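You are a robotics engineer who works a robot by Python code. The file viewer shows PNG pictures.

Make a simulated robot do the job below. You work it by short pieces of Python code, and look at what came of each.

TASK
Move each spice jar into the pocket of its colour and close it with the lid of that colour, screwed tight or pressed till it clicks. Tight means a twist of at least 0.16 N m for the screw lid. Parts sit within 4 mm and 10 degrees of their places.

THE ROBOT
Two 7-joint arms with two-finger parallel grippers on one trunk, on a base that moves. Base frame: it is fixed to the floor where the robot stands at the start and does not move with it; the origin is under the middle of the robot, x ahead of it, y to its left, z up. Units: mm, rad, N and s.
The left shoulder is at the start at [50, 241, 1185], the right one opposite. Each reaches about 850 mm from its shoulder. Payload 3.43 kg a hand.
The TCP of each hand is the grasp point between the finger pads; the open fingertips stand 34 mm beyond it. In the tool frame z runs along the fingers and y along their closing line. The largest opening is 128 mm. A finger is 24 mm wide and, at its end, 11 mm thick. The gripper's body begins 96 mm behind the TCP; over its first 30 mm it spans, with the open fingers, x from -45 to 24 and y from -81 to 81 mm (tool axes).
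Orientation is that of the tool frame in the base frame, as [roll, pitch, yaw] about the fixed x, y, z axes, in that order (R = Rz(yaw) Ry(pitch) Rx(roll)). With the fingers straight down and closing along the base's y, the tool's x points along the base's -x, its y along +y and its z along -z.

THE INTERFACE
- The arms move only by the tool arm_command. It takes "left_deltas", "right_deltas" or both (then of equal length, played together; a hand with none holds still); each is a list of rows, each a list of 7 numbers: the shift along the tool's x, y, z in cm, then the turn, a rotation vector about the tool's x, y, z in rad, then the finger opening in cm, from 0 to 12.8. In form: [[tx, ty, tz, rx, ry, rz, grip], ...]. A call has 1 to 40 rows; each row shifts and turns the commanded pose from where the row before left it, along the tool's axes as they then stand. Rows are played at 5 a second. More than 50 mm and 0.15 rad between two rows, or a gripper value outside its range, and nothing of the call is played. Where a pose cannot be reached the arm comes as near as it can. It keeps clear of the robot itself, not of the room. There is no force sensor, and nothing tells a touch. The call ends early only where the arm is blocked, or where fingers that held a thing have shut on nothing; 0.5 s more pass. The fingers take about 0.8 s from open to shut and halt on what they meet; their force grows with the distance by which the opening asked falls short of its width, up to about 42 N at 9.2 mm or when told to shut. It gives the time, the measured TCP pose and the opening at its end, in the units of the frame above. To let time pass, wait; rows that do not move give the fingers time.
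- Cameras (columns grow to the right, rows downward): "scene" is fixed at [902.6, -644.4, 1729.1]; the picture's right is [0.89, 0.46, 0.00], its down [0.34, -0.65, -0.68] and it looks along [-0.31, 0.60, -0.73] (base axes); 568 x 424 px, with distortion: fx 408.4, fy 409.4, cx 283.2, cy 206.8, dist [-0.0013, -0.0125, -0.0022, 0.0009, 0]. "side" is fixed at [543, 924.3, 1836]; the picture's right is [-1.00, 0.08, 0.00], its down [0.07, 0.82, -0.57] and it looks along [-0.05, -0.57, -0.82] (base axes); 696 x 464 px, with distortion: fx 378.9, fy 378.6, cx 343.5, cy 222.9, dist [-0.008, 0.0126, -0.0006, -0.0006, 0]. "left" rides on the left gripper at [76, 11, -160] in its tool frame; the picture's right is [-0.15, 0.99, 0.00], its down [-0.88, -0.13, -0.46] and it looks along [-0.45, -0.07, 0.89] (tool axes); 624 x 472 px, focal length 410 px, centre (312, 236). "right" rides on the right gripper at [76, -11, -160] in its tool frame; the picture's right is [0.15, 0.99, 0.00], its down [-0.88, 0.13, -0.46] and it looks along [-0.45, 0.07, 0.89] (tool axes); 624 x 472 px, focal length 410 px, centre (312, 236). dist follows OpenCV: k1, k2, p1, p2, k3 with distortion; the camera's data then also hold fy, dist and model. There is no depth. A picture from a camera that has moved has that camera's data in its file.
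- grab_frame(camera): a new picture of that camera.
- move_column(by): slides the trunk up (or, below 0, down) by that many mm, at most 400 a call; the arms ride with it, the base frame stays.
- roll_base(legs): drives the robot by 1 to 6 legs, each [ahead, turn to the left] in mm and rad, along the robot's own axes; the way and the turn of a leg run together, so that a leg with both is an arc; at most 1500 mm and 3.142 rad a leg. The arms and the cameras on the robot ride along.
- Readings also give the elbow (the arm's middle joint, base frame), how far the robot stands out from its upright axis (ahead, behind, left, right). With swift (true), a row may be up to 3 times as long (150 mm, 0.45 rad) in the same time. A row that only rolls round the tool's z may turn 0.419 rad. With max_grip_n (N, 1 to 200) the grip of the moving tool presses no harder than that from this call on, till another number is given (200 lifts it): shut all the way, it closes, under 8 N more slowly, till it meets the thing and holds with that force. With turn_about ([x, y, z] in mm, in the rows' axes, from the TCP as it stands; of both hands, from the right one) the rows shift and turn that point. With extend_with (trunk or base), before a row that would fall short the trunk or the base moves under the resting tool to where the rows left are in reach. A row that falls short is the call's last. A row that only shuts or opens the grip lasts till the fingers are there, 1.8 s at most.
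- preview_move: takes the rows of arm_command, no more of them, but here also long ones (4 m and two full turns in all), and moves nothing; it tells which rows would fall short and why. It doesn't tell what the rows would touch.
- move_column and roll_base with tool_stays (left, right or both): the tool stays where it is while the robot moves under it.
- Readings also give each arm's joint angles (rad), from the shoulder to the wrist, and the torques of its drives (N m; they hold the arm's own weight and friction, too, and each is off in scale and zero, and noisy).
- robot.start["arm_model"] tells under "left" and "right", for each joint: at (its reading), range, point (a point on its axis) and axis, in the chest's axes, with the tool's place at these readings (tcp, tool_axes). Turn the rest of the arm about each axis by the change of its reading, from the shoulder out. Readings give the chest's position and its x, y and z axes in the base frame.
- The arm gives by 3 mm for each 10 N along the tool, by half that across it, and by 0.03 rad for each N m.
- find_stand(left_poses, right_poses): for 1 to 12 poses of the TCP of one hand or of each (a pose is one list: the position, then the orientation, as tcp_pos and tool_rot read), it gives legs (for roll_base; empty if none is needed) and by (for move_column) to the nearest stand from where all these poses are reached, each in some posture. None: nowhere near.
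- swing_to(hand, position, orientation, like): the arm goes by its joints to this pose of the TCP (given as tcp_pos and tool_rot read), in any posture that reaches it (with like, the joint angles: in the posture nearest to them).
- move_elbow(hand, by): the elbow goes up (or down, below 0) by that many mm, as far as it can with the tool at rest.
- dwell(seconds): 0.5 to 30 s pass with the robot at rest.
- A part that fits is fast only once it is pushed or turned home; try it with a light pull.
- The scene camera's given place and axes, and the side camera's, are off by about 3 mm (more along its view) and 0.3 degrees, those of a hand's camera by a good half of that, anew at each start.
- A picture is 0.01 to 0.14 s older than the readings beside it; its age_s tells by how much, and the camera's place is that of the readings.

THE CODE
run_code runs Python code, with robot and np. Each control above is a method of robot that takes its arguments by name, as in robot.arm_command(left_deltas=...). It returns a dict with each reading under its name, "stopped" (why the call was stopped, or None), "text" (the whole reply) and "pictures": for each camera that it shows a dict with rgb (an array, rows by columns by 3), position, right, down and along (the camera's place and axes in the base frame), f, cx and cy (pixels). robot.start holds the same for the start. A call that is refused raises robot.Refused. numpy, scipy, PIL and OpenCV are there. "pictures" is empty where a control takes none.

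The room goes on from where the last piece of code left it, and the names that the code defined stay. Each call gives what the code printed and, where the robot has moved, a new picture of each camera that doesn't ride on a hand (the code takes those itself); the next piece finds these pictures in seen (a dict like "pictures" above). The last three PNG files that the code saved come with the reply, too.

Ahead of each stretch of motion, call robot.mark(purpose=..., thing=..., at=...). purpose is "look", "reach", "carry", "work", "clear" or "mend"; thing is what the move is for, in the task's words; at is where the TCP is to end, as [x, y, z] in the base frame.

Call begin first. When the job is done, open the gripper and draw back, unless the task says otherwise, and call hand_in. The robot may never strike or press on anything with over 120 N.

Request:
begin()

```text
The code runs in /workdir/runs/start0.
time: 0.0
left_tcp_pos: [414.6, 256.3, 1205.5]
left_tool_rot: [-3.14, 0.0, -3.141]
left_gripper_width: 127.8
left_joint angles: [2.276, 0.833, -1.702, 1.637, 2.084, -1.923, 0.867]
left_joint torques: [11.21, -3.88, 5.45, -2.79, 0.08, -0.02, -0.03]
left_elbow: [222.1, 456.1, 1326.4]
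right_tcp_pos: [282.2, -114.3, 1214.1]
right_tool_rot: [-3.141, 0.0, -3.141]
right_gripper_width: 128.1
right_joint angles: [2.143, 0.574, -1.248, 1.955, -0.845, 1.913, -1.546]
right_joint torques: [8.88, -0.6, 3.73, -2.03, -0.05, -0.21, 0.18]
right_elbow: [275.1, -394.6, 1337.5]
trunk travel left (down, up): [-356.0, 45.0]
robot x, y, heading: [-3.4, 4.0, 0.001]
stands out: [463.0, 280.0, 523.0, 459.0]
chest position: [0.5, -0.2, 1184.8]
chest axes: [[1.0, 0.0, 0.0], [0.0, 1.0, 0.0], [0.0, 0.0, 1.0]]
at 0 s; pictures: scene, side
```

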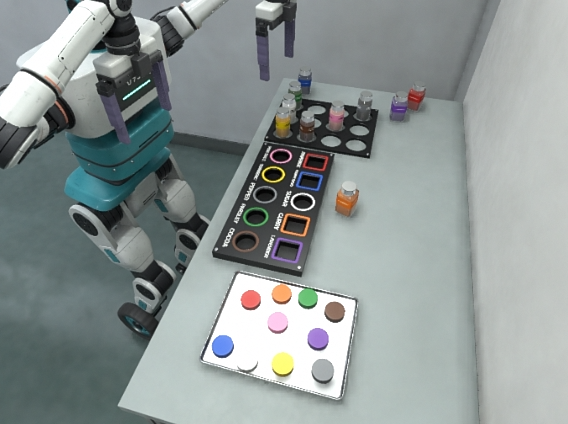

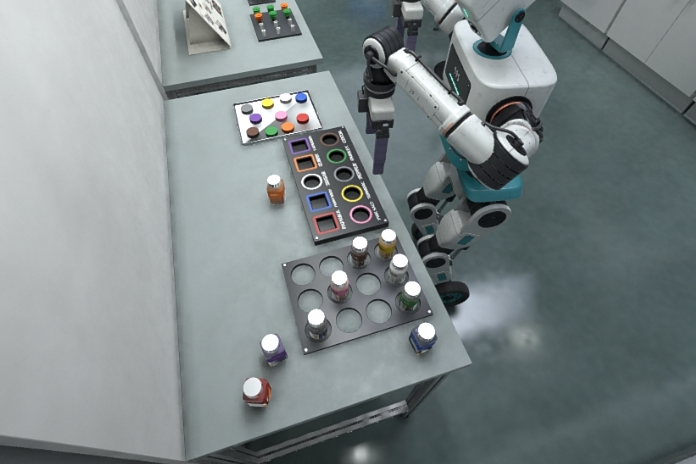

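```python
import cv2, json, time
from PIL import Image
print(robot.start.keys())
print(robot.start['arm_model'])
for k,v in robot.start['pictures'].items():
    print(k,{a:(b if a!='rgb' else b.shape) for a,b in v.items()})
def save(im,name,s=1,crop=None):
    if crop is not None:
        x0,y0,x1,y1=crop; im=im[y0:y1,x0:x1]
    im=cv2.resize(np.ascontiguousarray(im),None,fx=s,fy=s,interpolation=cv2.INTER_CUBIC)
    Image.fromarray(im).save(name)
P0=robot.start['pictures']
save(P0['scene']['rgb'],'a.png',4,(180,50,460,410))
save(P0['side']['rgb'],'b.png',4,(210,80,460,420))
L=robot.grab_frame(camera='left'); R=robot.grab_frame(camera='right')
print(L.keys(), L['text'])
PL0=L['pictures']['left'];PR0=R['pictures']['right']
print({a:b for a,b in PL0.items() if a!='rgb'})
save(np.hstack([PL0['rgb'],PR0['rgb']]),'c.png',1.5)
print([m for m in dir(robot) if not m.startswith('_')])
```

```text
dict_keys(['stopped', 'text', 'time', 'left_tcp_pos', 'left_tool_rot', 'left_gripper_width', 'left_joint angles', 'left_joint torques', 'left_elbow', 'right_tcp_pos', 'right_tool_rot', 'right_gripper_width', 'right_joint angles', 'right_joint torques', 'right_elbow', 'trunk travel left (down, up)', 'robot x, y, heading', 'stands out', 'chest position', 'chest axes', 'pictures', 'arm_model'])
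{'left': {'at': [2.27643, 0.8327, -1.70222, 1.63694, 2.08375, -1.9237, 0.86691], 'range': [[-1.15192, 2.96706], [-0.40143, 2.56563], [-2.56563, 2.56563], [0.03491, 2.51327], [-2.86234, 2.86234], [-2.00713, 2.00713], [-3.00197, 3.00197]], 'point': [[50.0, 176.8, 0.0], [50.0, 241.2, 0.0], [97.6, 309.9, 40.6], [221.6, 457.1, 142.8], [291.1, 402.4, 185.2], [415.1, 256.7, 255.9], [415.1, 256.6, 200.9]], 'axis': [[0.0, -1.0, 0.0], [-0.6485, 0.0, 0.7612], [-0.5122, -0.7398, -0.4364], [0.5692, 0.0881, -0.8175], [-0.6079, 0.7145, -0.3463], [-0.7616, -0.648, 0.0001], [-0.0003, 0.0005, 1.0]], 'slides': [False, False, False, False, False, False, False], 'tcp': [415.2, 256.5, 19.9], 'tool_axes': [[-1.0, -0.001, -0.0003], [-0.001, 1.0, -0.0005], [0.0003, -0.0005, -1.0]]}, 'right': {'at': [2.14309, 0.57386, -1.24791, 1.95459, -0.84387, 1.91288, -1.54689], 'range': [[-1.15192, 2.96706], [-0.40143, 2.56563], [-2.56563, 2.56563], [0.03491, 2.51327], [-2.86234, 2.86234], [-2.00713, 2.00713], [-3.00197, 3.00197]], 'point': [[50.0, -176.7, 0.0], [50.0, -241.1, 0.0], [115.7, -291.6, 42.3], [274.1, -393.5, 151.9], [287.0, -307.2, 196.6], [282.4, -115.1, 265.1], [282.4, -115.1, 210.1]], 'axis': [[0.0, -1.0, 0.0], [0.5416, 0.0, -0.8406], [0.7059, -0.5429, 0.4548], [-0.6584, -0.2664, 0.7039], [-0.0223, 0.9418, 0.3356], [-0.9997, -0.0237, 0.0], [0.0, 0.0002, -1.0]], 'slides': [False, False, False, False, False, False, False], 'tcp': [282.4, -115.1, 29.1], 'tool_axes': [[-1.0, 0.0001, 0.0], [0.0001, 1.0, 0.0002], [0.0, 0.0002, -1.0]]}}
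scene {'position': array([ 902.6, -644.4, 1729.1]), 'right': array([0.8875, 0.4608, 0.    ]), 'down': array([ 0.3386, -0.6522, -0.6782]), 'along': array([-0.3125,  0.6019, -0.7349]), 'f': 408.4, 'cx': 283.2, 'cy': 206.8, 'fy': 409.4, 'dist': array([-0.0013, -0.0125, -0.0022,  0.0009,  0.    ]), 'model': 'radial', 'age_s': 0.112, 'rgb': (424, 568, 3)}
right {'position': array([ 205.4, -125.2, 1374.8]), 'right': array([-1.471e-01,  9.891e-01,  3.000e-04]), 'down': array([0.8801, 0.1307, 0.4563]), 'along': array([ 0.4512,  0.0674, -0.8898]), 'f': 410.2, 'cx': 312.0, 'cy': 236.0, 'age_s': 0.048, 'rgb': (472, 624, 3)}
left {'position': array([ 338. ,  267.8, 1363.9]), 'right': array([ 0.147 ,  0.9892, -0.0011]), 'down': array([ 0.8797, -0.1301,  0.4574]), 'along': array([ 0.4523, -0.0682, -0.8892]), 'f': 410.2, 'cx': 312.0, 'cy': 236.0, 'age_s': 0.037, 'rgb': (472, 624, 3)}
side {'position': array([ 543. ,  924.3, 1836. ]), 'right': array([-0.9966,  0.0818,  0.    ]), 'down': array([ 0.0672,  0.8191, -0.5697]), 'along': array([-0.0466, -0.5678, -0.8219]), 'f': 378.9, 'cx': 343.5, 'cy': 222.9, 'fy': 378.6, 'dist': array([-0.008 ,  0.0126, -0.0006, -0.0006,  0.    ]), 'model': 'radial', 'age_s': 0.08, 'rgb': (464, 696, 3)}
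dict_keys(['stopped', 'text', 'taken', 'pictures']) taken
{'position': array([ 338. ,  267.8, 1363.9]), 'right': array([ 0.147 ,  0.9892, -0.0011]), 'down': array([ 0.8797, -0.1301,  0.4574]), 'along': array([ 0.4523, -0.0682, -0.8892]), 'f': 410.2, 'cx': 312.0, 'cy': 236.0, 'age_s': 0.037}
['Refused', 'start']
at 0 s; pictures: a.png, b.png, c.png
```

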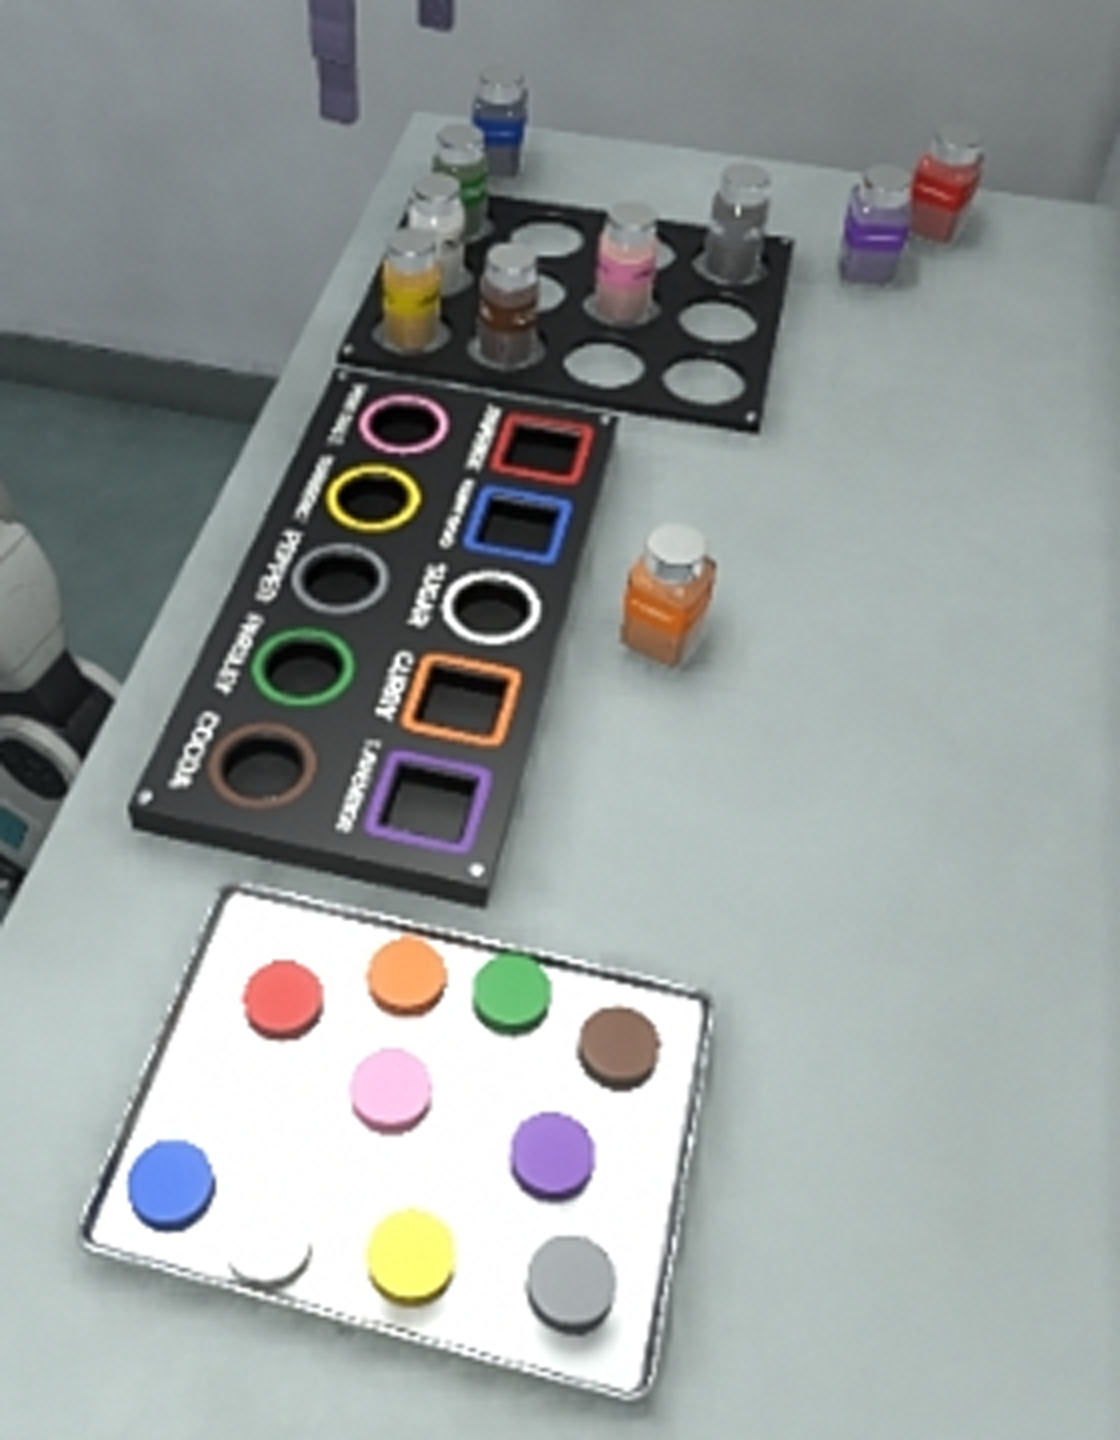

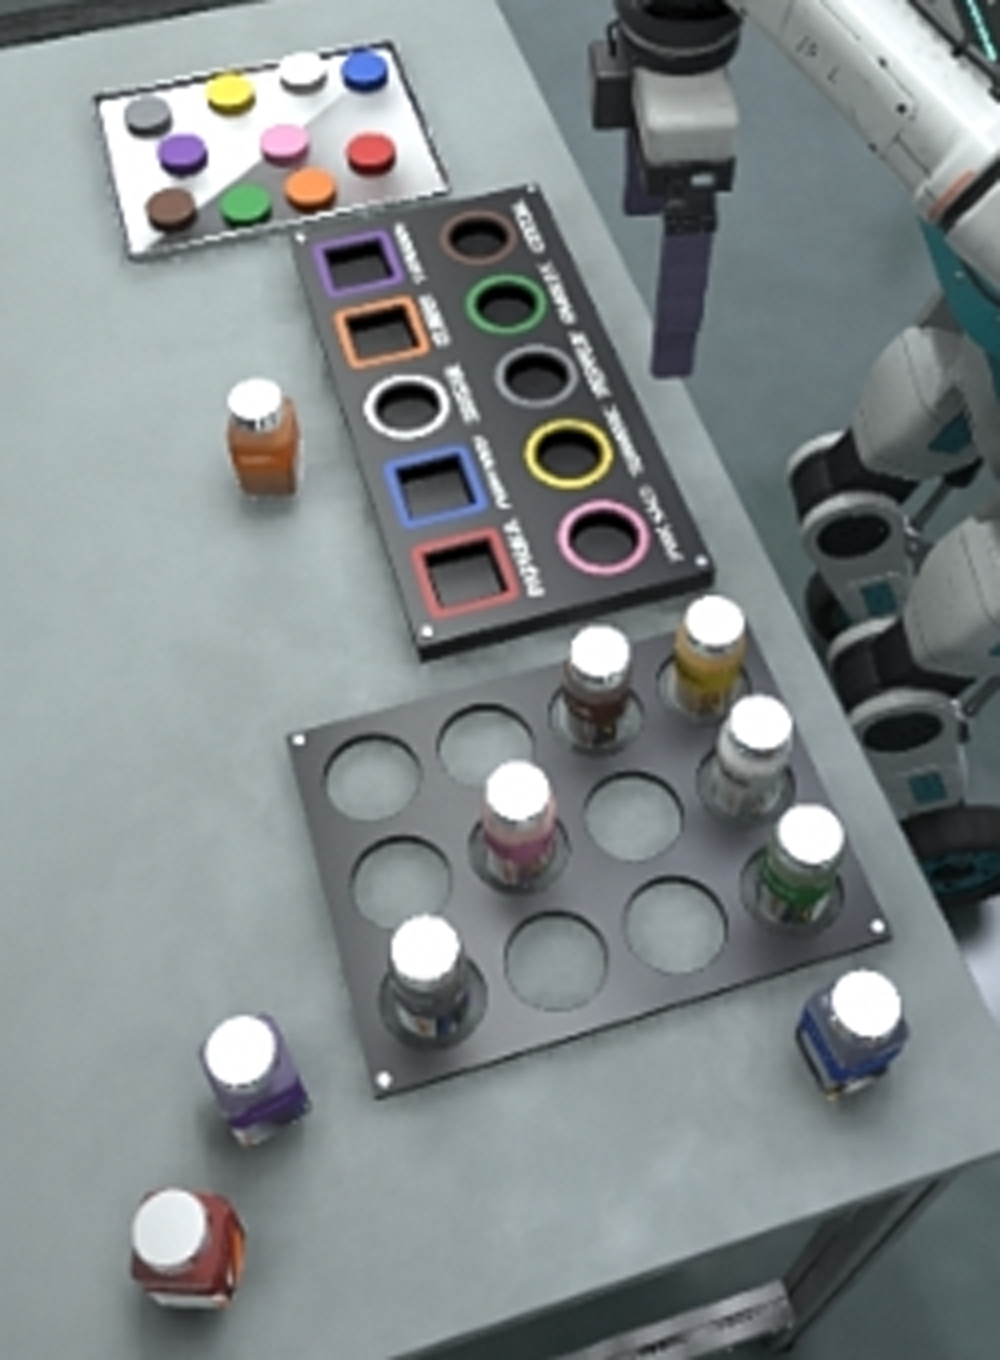

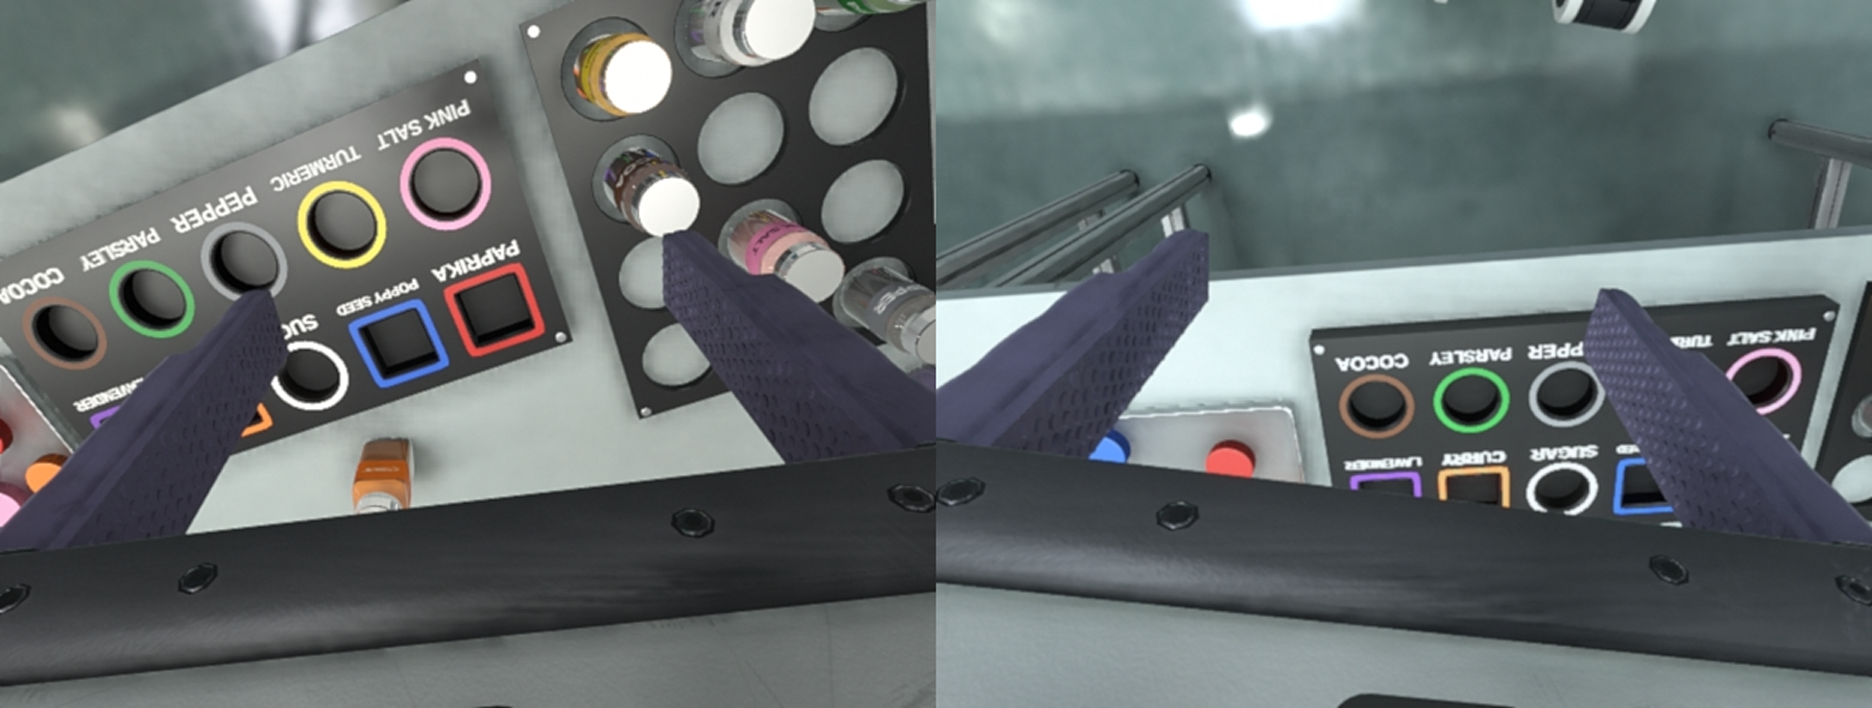

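```python
from scipy.spatial.transform import Rotation as Rot
from scipy.optimize import least_squares
def camR(c): 
    M=np.array([c['right'],c['down'],c['along']],float)
    u,s,vt=np.linalg.svd(M); return u@vt
def camK(c): return np.array([[c['f'],0,c['cx']],[0,c.get('fy',c['f']),c['cy']],[0,0,1.]])
def camD(c): return np.array(c.get('dist',np.zeros(5)),float)
def proj(c,X):
    X=np.atleast_2d(np.array(X,float)); Y=(X-np.array(c['position']))@camR(c).T
    p,_=cv2.projectPoints(Y.reshape(-1,1,3),np.zeros(3),np.zeros(3),camK(c),camD(c))
    return p.reshape(-1,2)
def ray(c,uv):
    uv=np.atleast_2d(np.array(uv,float))
    n=cv2.undistortPoints(uv.reshape(-1,1,2),camK(c),camD(c)).reshape(-1,2)
    d=np.c_[n,np.ones(len(n))]@camR(c)
    return d/np.linalg.norm(d,axis=1)[:,None]
def onz(c,uv,z):
    d=ray(c,uv); p=np.array(c['position'],float)
    return p+d*((z-p[2])/d[:,2])[:,None]
def tri(obs):
    A=np.zeros((3,3));b=np.zeros(3)
    for c,uv in obs:
        d=ray(c,uv)[0]; M=np.eye(3)-np.outer(d,d); A+=M; b+=M@np.array(c['position'])
    X=np.linalg.solve(A,b)
    return X,[np.round(proj(c,X)[0]-uv,2) for c,uv in obs]
def zoom(im,crop,s,name=None,grid=10):
    x0,y0,x1,y1=crop
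    o=cv2.resize(np.ascontiguousarray(im[y0:y1,x0:x1]),None,fx=s,fy=s,interpolation=cv2.INTER_CUBIC)
    if grid:
        for x in range((x0//grid+1)*grid,x1,grid):
            X=int((x-x0+.5)*s); cv2.line(o,(X,0),(X,6),(255,255,0),1); cv2.putText(o,str(x),(X-12,18),0,0.4,(255,255,0),1)
        for y in range((y0//grid+1)*grid,y1,grid):
            Y=int((y-y0+.5)*s); cv2.line(o,(0,Y),(6,Y),(255,255,0),1); cv2.putText(o,str(y),(8,Y+4),0,0.4,(255,255,0),1)
    if name: Image.fromarray(o).save(name)
    return o
# average multiple frames to reduce grain
def grab(cam,n=4):
    ps=[robot.grab_frame(camera=cam)['pictures'][cam] for i in range(n)]
    p=dict(ps[-1]); p['rgb']=np.mean([q['rgb'].astype(float) for q in ps],0).round().astype(np.uint8)
    p['diff']=float(np.abs(ps[0]['rgb'].astype(float)-ps[-1]['rgb']).mean())
    p['poss']=[q['position'] for q in ps]
    return p
C0={k:grab(k,6) for k in ['scene','side','left','right']}
for k in C0: print(k,C0[k]['diff'],C0[k]['poss'][:3])
zoom(C0['left']['rgb'],(0,0,624,350),3,'a.png',20)
zoom(C0['right']['rgb'],(100,170,624,370),3.5,'b.png',20)
zoom(C0['left']['rgb'],(360,0,624,260),5,'c.png',20)
```

```text
scene 0.8393721210913279 [array([ 902.6, -644.4, 1729.1]), array([ 902.6, -644.4, 1729.1]), array([ 902.6, -644.4, 1729.1])]
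side 0.8253020131457259 [array([ 543. ,  924.3, 1836. ]), array([ 543. ,  924.3, 1836. ]), array([ 543. ,  924.3, 1836. ])]
left 4.0496364805157175 [array([ 338. ,  267.8, 1363.9]), array([ 338. ,  267.8, 1363.9]), array([ 338. ,  267.8, 1363.9])]
right 1.5940261480515718 [array([ 205.4, -125.2, 1374.8]), array([ 205.4, -125.2, 1374.8]), array([ 205.4, -125.2, 1374.8])]
at 0 s; pictures: a.png, b.png, c.png
```

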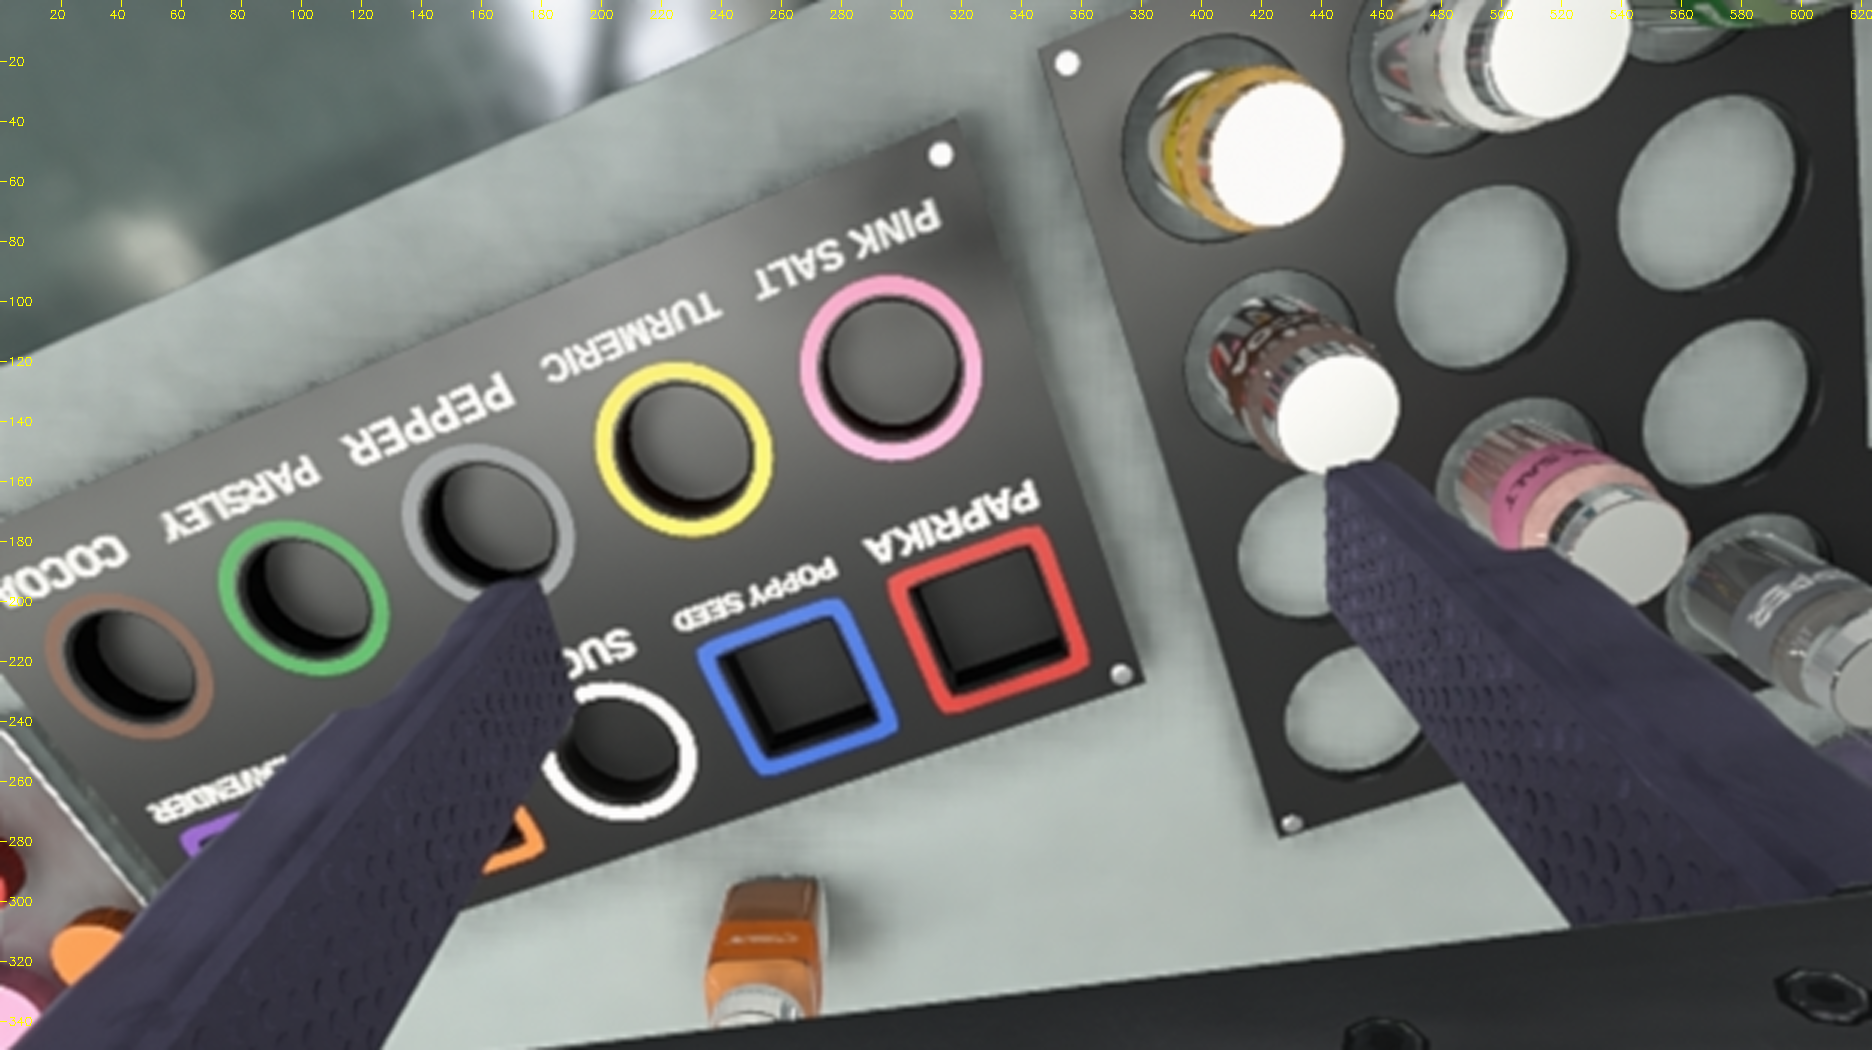

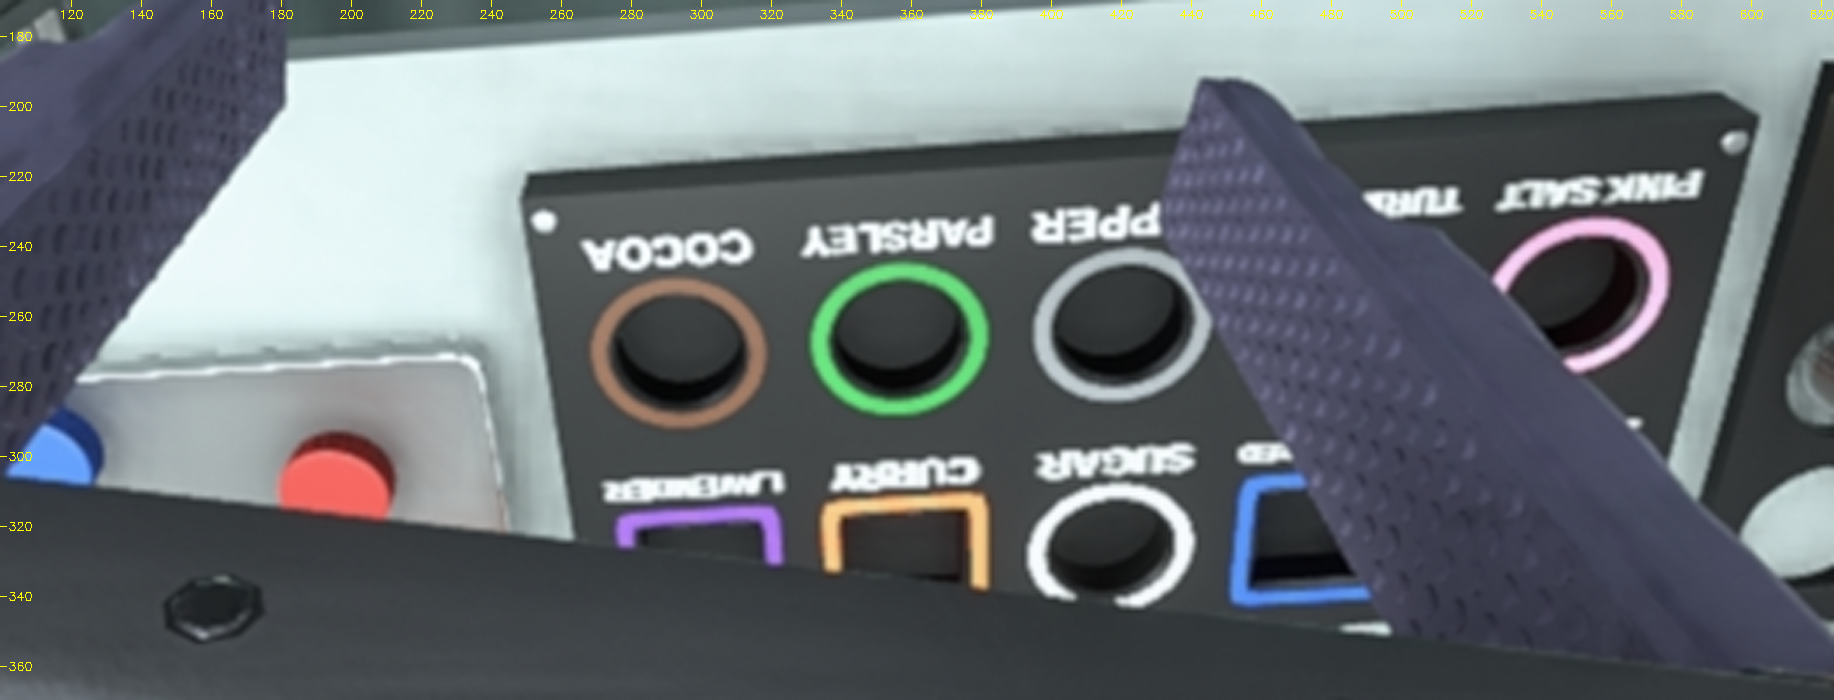

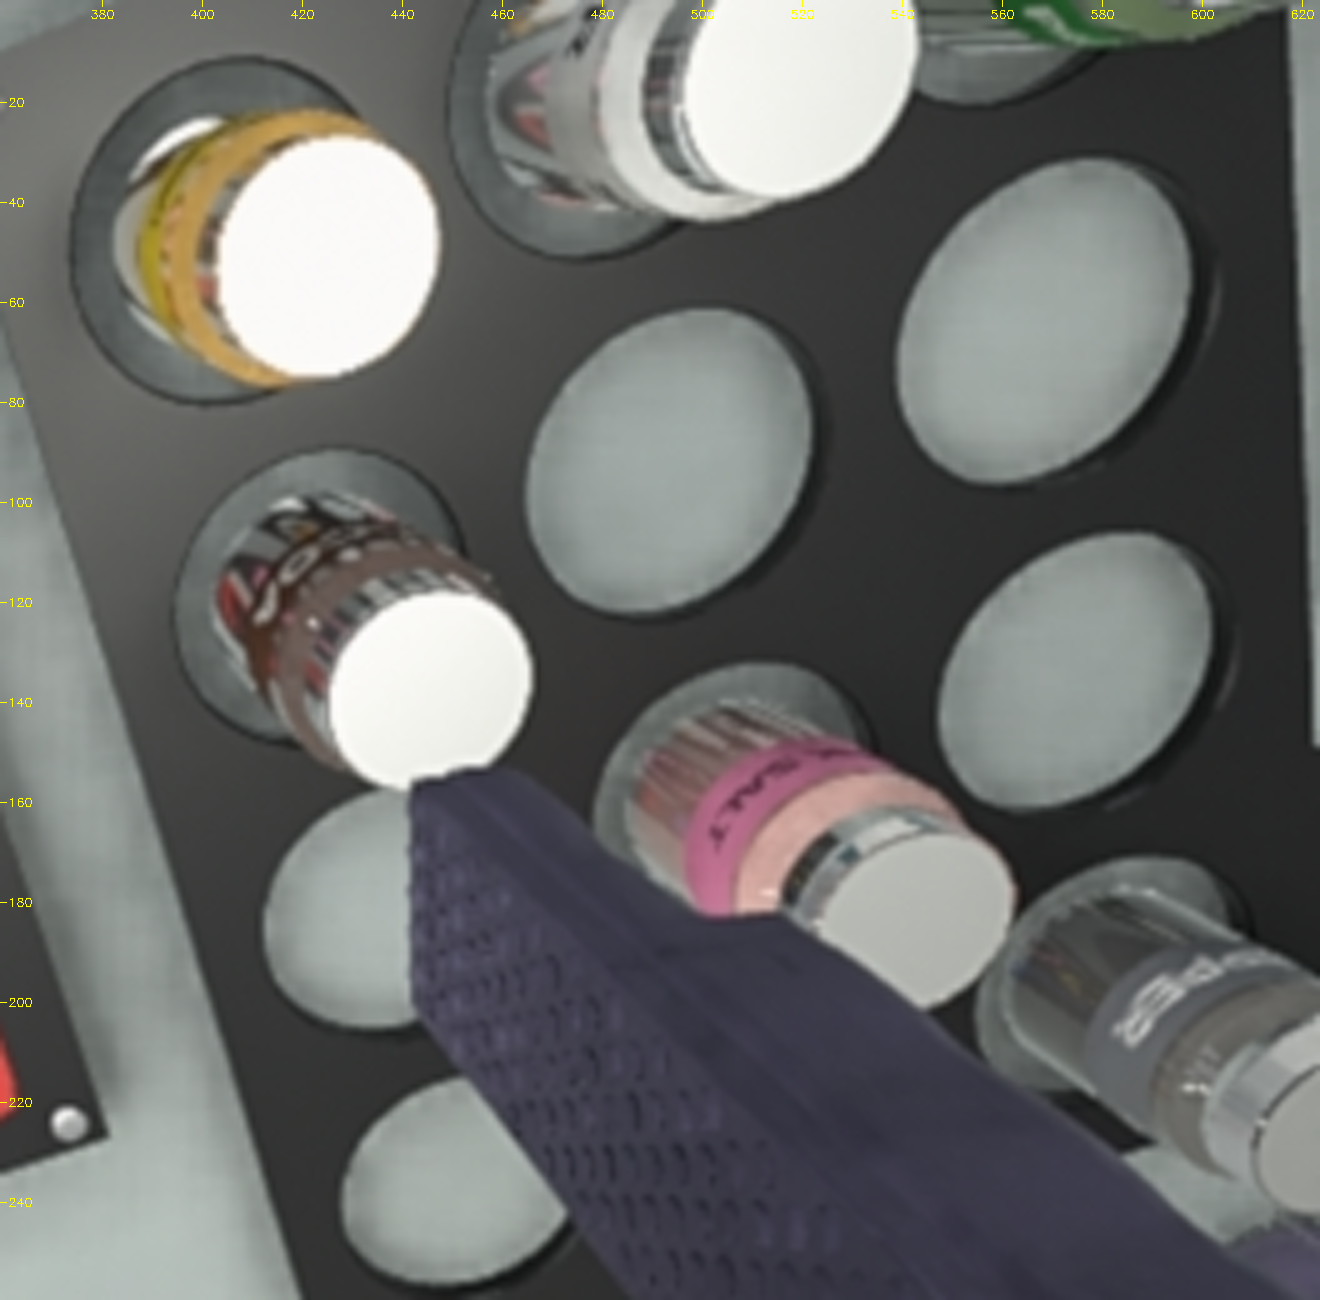

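```python
sc=lambda p:np.array([180,50])+(np.array(p)+.5)/4-.5
sd=lambda p:np.array([210,80])+(np.array(p)+.5)/4-.5
ring_s=dict(pink=(403,423),yellow=(373,497),grey=(340,578),green=(303,666),brown=(262,765),red=(543,448),blue=(518,525),white=(492,607),orange=(462,700),purple=(429,801))
ring_d=dict(pink=(603,537),yellow=(568,454),grey=(536,375),green=(506,304),brown=(478,237),red=(467,573),blue=(436,486),white=(406,406),orange=(381,332),purple=(357,263))
jar_s=dict(yellow=(413,243),white=(436,189),green=(460,139),brown=(512,257),pink=(631,217),grey=(746,180),blue=(502,80),purple=(886,183),red=(958,143),orange=(677,544))
jar_d=dict(yellow=(714,622),white=(759,724),green=(810,834),brown=(599,653),pink=(518,790),grey=(426,945),blue=(866,1001),purple=(240,1049),red=(169,1226),orange=(255,400))
lid_s=dict(red=(283,995),orange=(407,972),green=(512,988),brown=(619,1043),pink=(391,1086),purple=(553,1151),blue=(171,1180),white=(270,1240),yellow=(411,1251),grey=(571,1278))
lid_d=dict(red=(371,150),orange=(310,186),green=(245,201),brown=(171,206),pink=(284,141),purple=(183,150),blue=(364,68),white=(303,70),yellow=(231,90),grey=(148,113))
np.set_printoptions(precision=2,suppress=True,linewidth=160)
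RING={};JAR={};LID={}
for nm,a,b,o in [('ring',ring_s,ring_d,RING),('jar',jar_s,jar_d,JAR),('lid',lid_s,lid_d,LID)]:
    for k in a:
        X,r=tri([(C0['scene'],sc(a[k])),(C0['side'],sd(b[k]))]); o[k]=X
        print(nm,k,X,r, 'L',proj(C0['left'],X)[0],'R',proj(C0['right'],X)[0])
zoom(C0['scene']['rgb'],(260,60,440,165),8,'a.png')
zoom(C0['side']['rgb'],(230,215,450,420),6,'b.png')
zoom(C0['scene']['rgb'],(195,265,365,405),8,'c.png')
```

```text
ring pink [434.15 238.44 886.23] [array([0.01, 0.01]), array([ 0.01, -0.01])] L [299.46 122.53] R [549.65 254.93]
ring yellow [453.35 152.83 885.12] [array([0., 0.]), array([ 0., -0.])] L [230.74 149.39] R [484.65 258.56]
ring grey [472.6   66.07 885.36] [array([-0.17, -0.06]), array([-0.14,  0.06])] L [165.02 175.12] R [419.95 262.58]
ring green [491.45 -19.22 884.84] [array([-0.05, -0.02]), array([-0.04,  0.02])] L [104.25 198.73] R [356.87 266.16]
ring brown [ 510.6  -105.73  884.24] [array([-0.03, -0.01]), array([-0.02,  0.01])] L [ 46.13 221.33] R [293.62 269.74]
ring red [542.83 263.5  884.99] [array([-0.52, -0.15]), array([-0.53,  0.19])] L [332.86 205.7 ] R [535.48 319.01]
ring blue [562.27 176.58 884.15] [array([-0.41, -0.12]), array([-0.38,  0.14])] L [268.44 228.1 ] R [475.19 322.09]
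ring white [582.5   91.06 884.93] [array([-0.18, -0.05]), array([-0.15,  0.05])] L [208.54 250.21] R [416.61 326.33]
ring orange [601.31   4.55 883.85] [array([-0.24, -0.07]), array([-0.19,  0.07])] L [151.13 269.68] R [357.96 328.92]
ring purple [620.35 -81.27 884.09] [array([-0.17, -0.05]), array([-0.12,  0.04])] L [ 96.85 288.74] R [300.39 332.24]
jar yellow [374.53 368.57 957.16] [array([-0.23, -0.1 ]), array([-0.27,  0.13])] L [428.54  51.49] R [706.98 255.48]
jar white [355.6  449.56 956.17] [array([0.05, 0.02]), array([ 0.06, -0.03])] L [521.41  13.03] R [779.78 249.98]
jar green [337.34 530.85 956.12] [array([-0.16, -0.07]), array([-0.23,  0.1 ])] L [622.36 -27.64] R [854.01 245.36]
jar brown [455.9  387.19 957.74] [array([-0.1 , -0.04]), array([-0.12,  0.05])] L [449.16 137.47] R [683.56 312.85]
jar pink [519.04 485.51 957.17] [array([-0.24, -0.07]), array([-0.31,  0.11])] L [543.93 183.26] R [724.78 358.36]
jar grey [583.56 584.22 956.14] [array([-0.65, -0.12]), array([-0.9 ,  0.29])] L [629.15 225.39] R [760.34 398.81]
jar blue [325.4  640.36 956.57] [array([-0.45, -0.19]), array([-0.71,  0.31])] L [766.81 -68.63] R [946.69 248.77]
jar purple [692.72 637.45 954.61] [array([-0.29, -0.02]), array([-0.41,  0.11])] L [655.67 299.03] R [745.93 450.19]
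jar red [729.77 731.35 953.21] [array([-0.56,  0.  ]), array([-0.88,  0.24])] L [726.82 313.44] R [783.75 469.53]
jar orange [695.02 138.53 956.79] [array([-0.31, -0.06]), array([-0.27,  0.07])] L [254.24 347.48] R [438.76 420.52]
lid red [ 605.59 -241.89  876.25] [array([-0.29, -0.1 ]), array([-0.17,  0.07])] L [-11.11 290.75] R [195.9  308.87]
lid orange [ 663.48 -194.84  876.91] [array([-0.29, -0.09]), array([-0.18,  0.06])] L [ 37.62 318.98] R [225.25 342.13]
lid green [ 723.55 -176.9   878.76] [array([-0.44, -0.12]), array([-0.28,  0.08])] L [ 65.23 348.93] R [234.13 372.16]
lid brown [ 792.62 -179.36  875.59] [array([-0.59, -0.14]), array([-0.37,  0.08])] L [ 82.56 379.65] R [230.55 399.95]
lid pink [ 688.89 -263.28  875.07] [array([-0.35, -0.1 ]), array([-0.2 ,  0.07])] L [  3.71 336.46] R [181.54 348.65]
lid purple [ 785.55 -256.94  875.91] [array([-0.69, -0.18]), array([-0.4 ,  0.09])] L [ 35.71 381.72] R [184.97 392.45]
lid blue [ 609.62 -367.53  875.91] [array([-0.09, -0.03]), array([-0.05,  0.02])] L [-89.89 303.27] R [110.73 300.87]
lid white [ 672.24 -370.83  874.27] [array([-0.8 , -0.26]), array([-0.42,  0.15])] L [-66.88 335.71] R [112.02 332.47]
lid yellow [ 742.28 -342.32  876.7 ] [array([-0.59, -0.17]), array([-0.31,  0.09])] L [-27.   368.34] R [132.3  368.61]
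lid grey [ 822.48 -315.93  875.04] [array([-0.66, -0.17]), array([-0.35,  0.07])] L [ 12.98 400.72] R [150.55 403.57]
at 0 s; pictures: a.png, b.png, c.png
```

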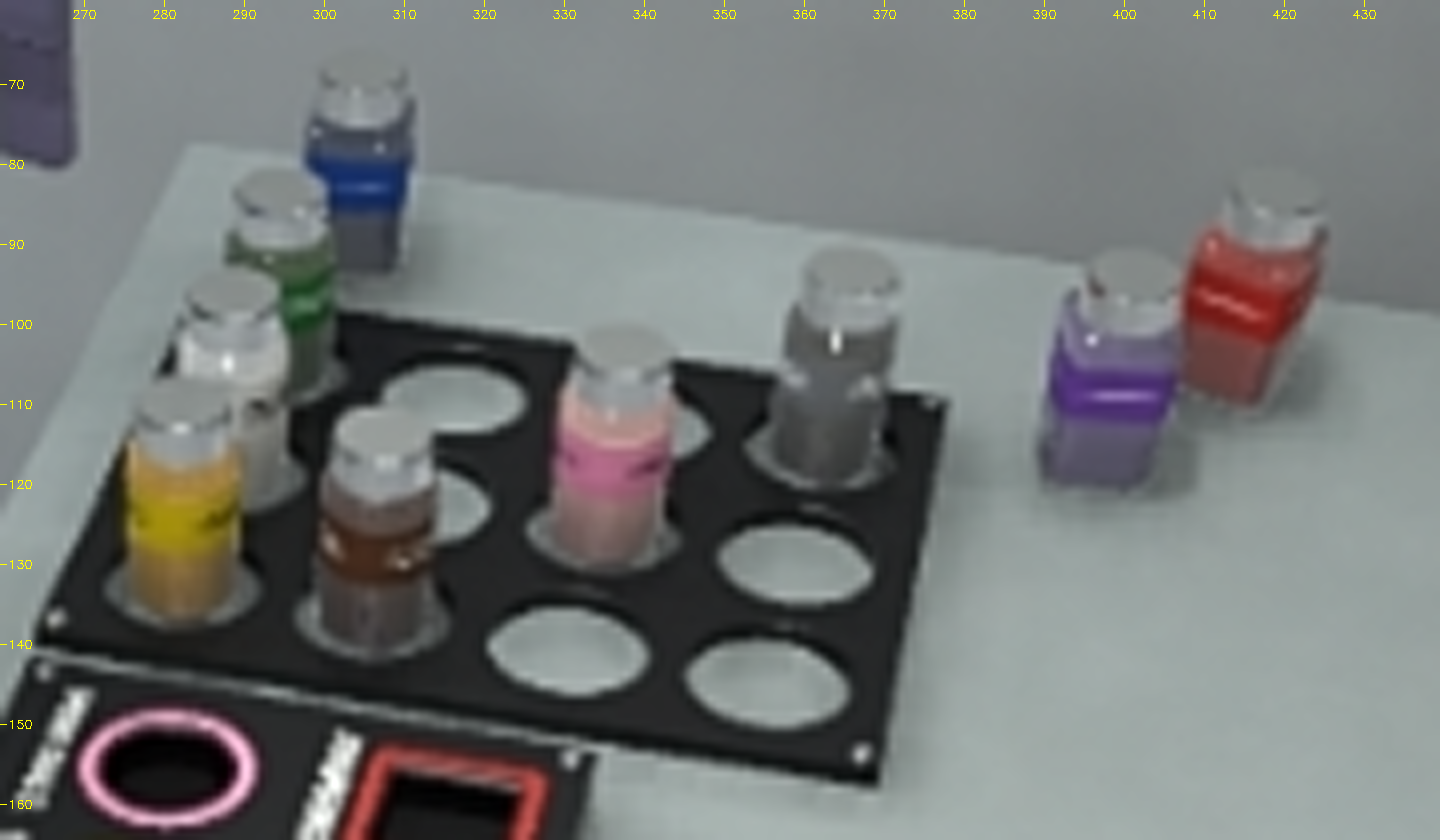

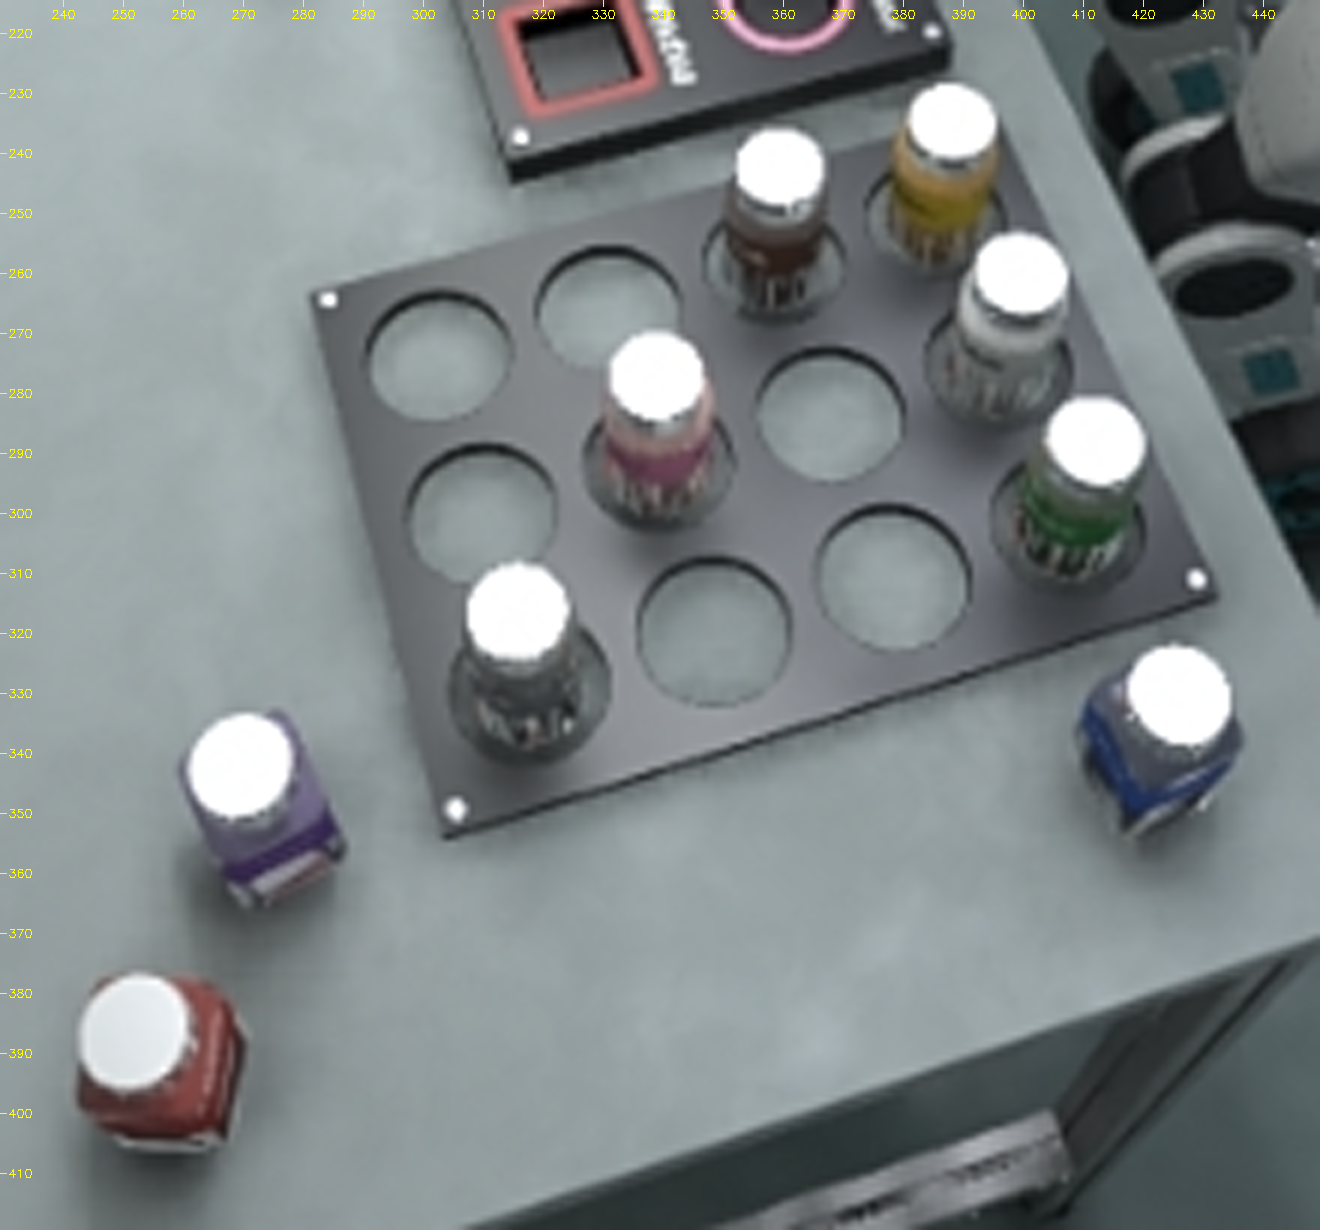

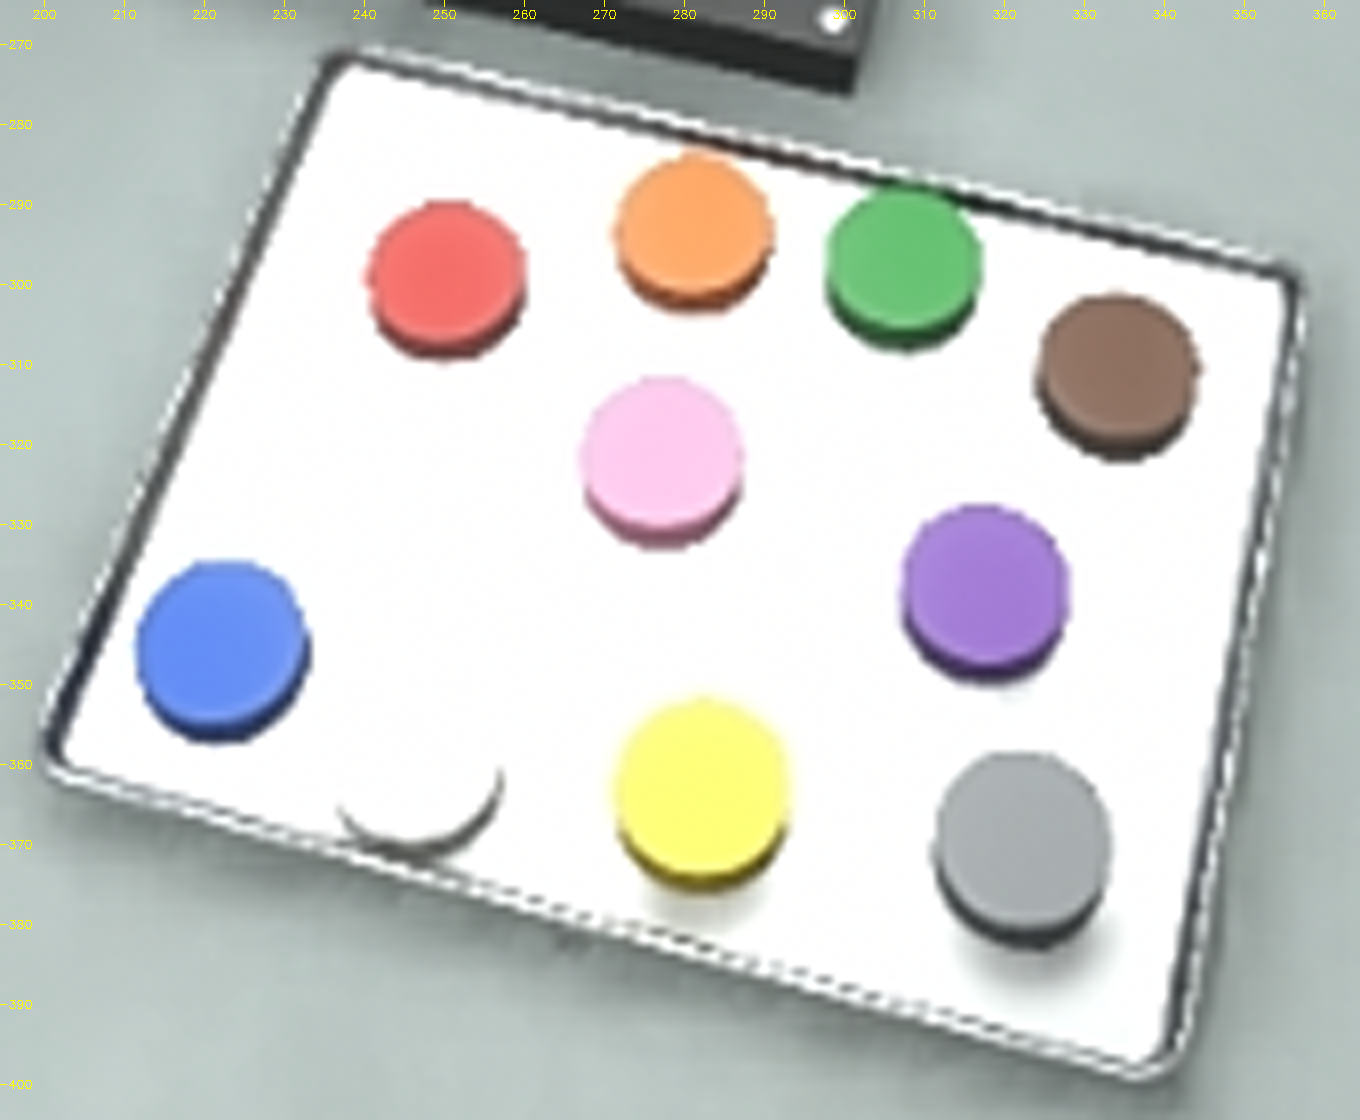

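```python
from scipy.ndimage import map_coordinates
def ortho(c,z,xr,yr,s=4,grid=10):
    # top view: up=+x, left=+y
    xs=xr[1]-(np.arange(int((xr[1]-xr[0])*s))+.5)/s; ys=yr[1]-(np.arange(int((yr[1]-yr[0])*s))+.5)/s
    X,Y=np.meshgrid(xs,ys,indexing='ij')
    Q=(np.c_[X.ravel(),Y.ravel(),np.full(X.size,z)]-c['position'])@camR(c).T
    uv=pj(c,Q)
    o=cv2.remap(c['rgb'],uv[:,0].reshape(X.shape).astype(np.float32),uv[:,1].reshape(X.shape).astype(np.float32),cv2.INTER_CUBIC)
    if grid:
        for x in range(int(xr[0]//grid+1)*grid,int(xr[1]),grid):
            r=int((xr[1]-x)*s); cv2.line(o,(0,r),(6,r),(255,255,0),1); cv2.putText(o,str(x),(8,r+4),0,.35,(255,255,0),1)
        for y in range(int(yr[0]//grid+1)*grid,int(yr[1]),grid):
            r=int((yr[1]-y)*s); cv2.line(o,(r,0),(r,6),(255,255,0),1); cv2.putText(o,str(y),(r-10,16),0,.35,(255,255,0),1)
    return o
def pj(c,Q):
    x=Q[:,0]/Q[:,2];y=Q[:,1]/Q[:,2]
    if 'dist' in c:
        k1,k2,p1,p2,k3=c['dist']; r2=x*x+y*y; g=1+k1*r2+k2*r2*r2
        x,y=x*g+2*p1*x*y+p2*(r2+2*x*x), y*g+p1*(r2+2*y*y)+2*p2*x*y
    return np.c_[c['f']*x+c['cx'],c.get('fy',c['f'])*y+c['cy']]
def proj(c,X):
    X=np.atleast_2d(np.array(X,float)); return pj(c,(X-np.array(c['position']))@camR(c).T)
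Image.fromarray(ortho(C0['left'],885,(380,620),(100,330),5)).save('a.png')
# table height via corners
for nm,a,b in [('tablecorner',(283.3,77.8),(471,363)),('rack c',(369.3,157.3),(281,264)),('rack scr1',(367,153.7),(284,264.3)),('rack scr2',(375.7,109.7),(305.5,349.2)),('board scr',(330.8,154.2),(316.2,237.2)),('board scr2',(265,143.3),(384.8,219.8))]:
    print(nm,tri([(C0['scene'],np.array(a)),(C0['side'],np.array(b))]))
ims=[]
for k in ['blue','purple','red','orange']:
    x,y,_=JAR[k]
    ims.append(np.vstack([ortho(C0[c],935,(x-50,x+50),(y-50,y+50),4) for c in ['side','scene']]))
Image.fromarray(np.hstack(ims)).save('b.png')
a=zoom(C0['scene']['rgb'],(325,175,370,222),16);b=zoom(C0['side']['rgb'],(253,166,298,213),16);c=zoom(C0['left']['rgb'],(225,285,285,347),12)
Image.fromarray(np.hstack([a[:744],b[:744],c])).save('c.png')
```

```text
tablecorner (array([204.61, 700.91, 859.68]), [array([0.04, 0.02]), array([ 0.07, -0.03])])
rack c (array([681.43, 383.83, 865.44]), [array([-0.33, -0.05]), array([-0.36,  0.09])])
rack scr1 (array([671.23, 389.26, 872.38]), [array([-0.13, -0.02]), array([-0.15,  0.04])])
rack scr2 (array([615.91, 636.97, 873.63]), [array([-0.23, -0.03]), array([-0.32,  0.1 ])])
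board scr (array([574.5 , 314.7 , 888.55]), [array([-0.1 , -0.03]), array([-0.11,  0.04])])
board scr2 (array([362.03, 267.71, 887.35]), [array([0.03, 0.01]), array([ 0.03, -0.01])])
at 0 s; pictures: a.png, b.png
```

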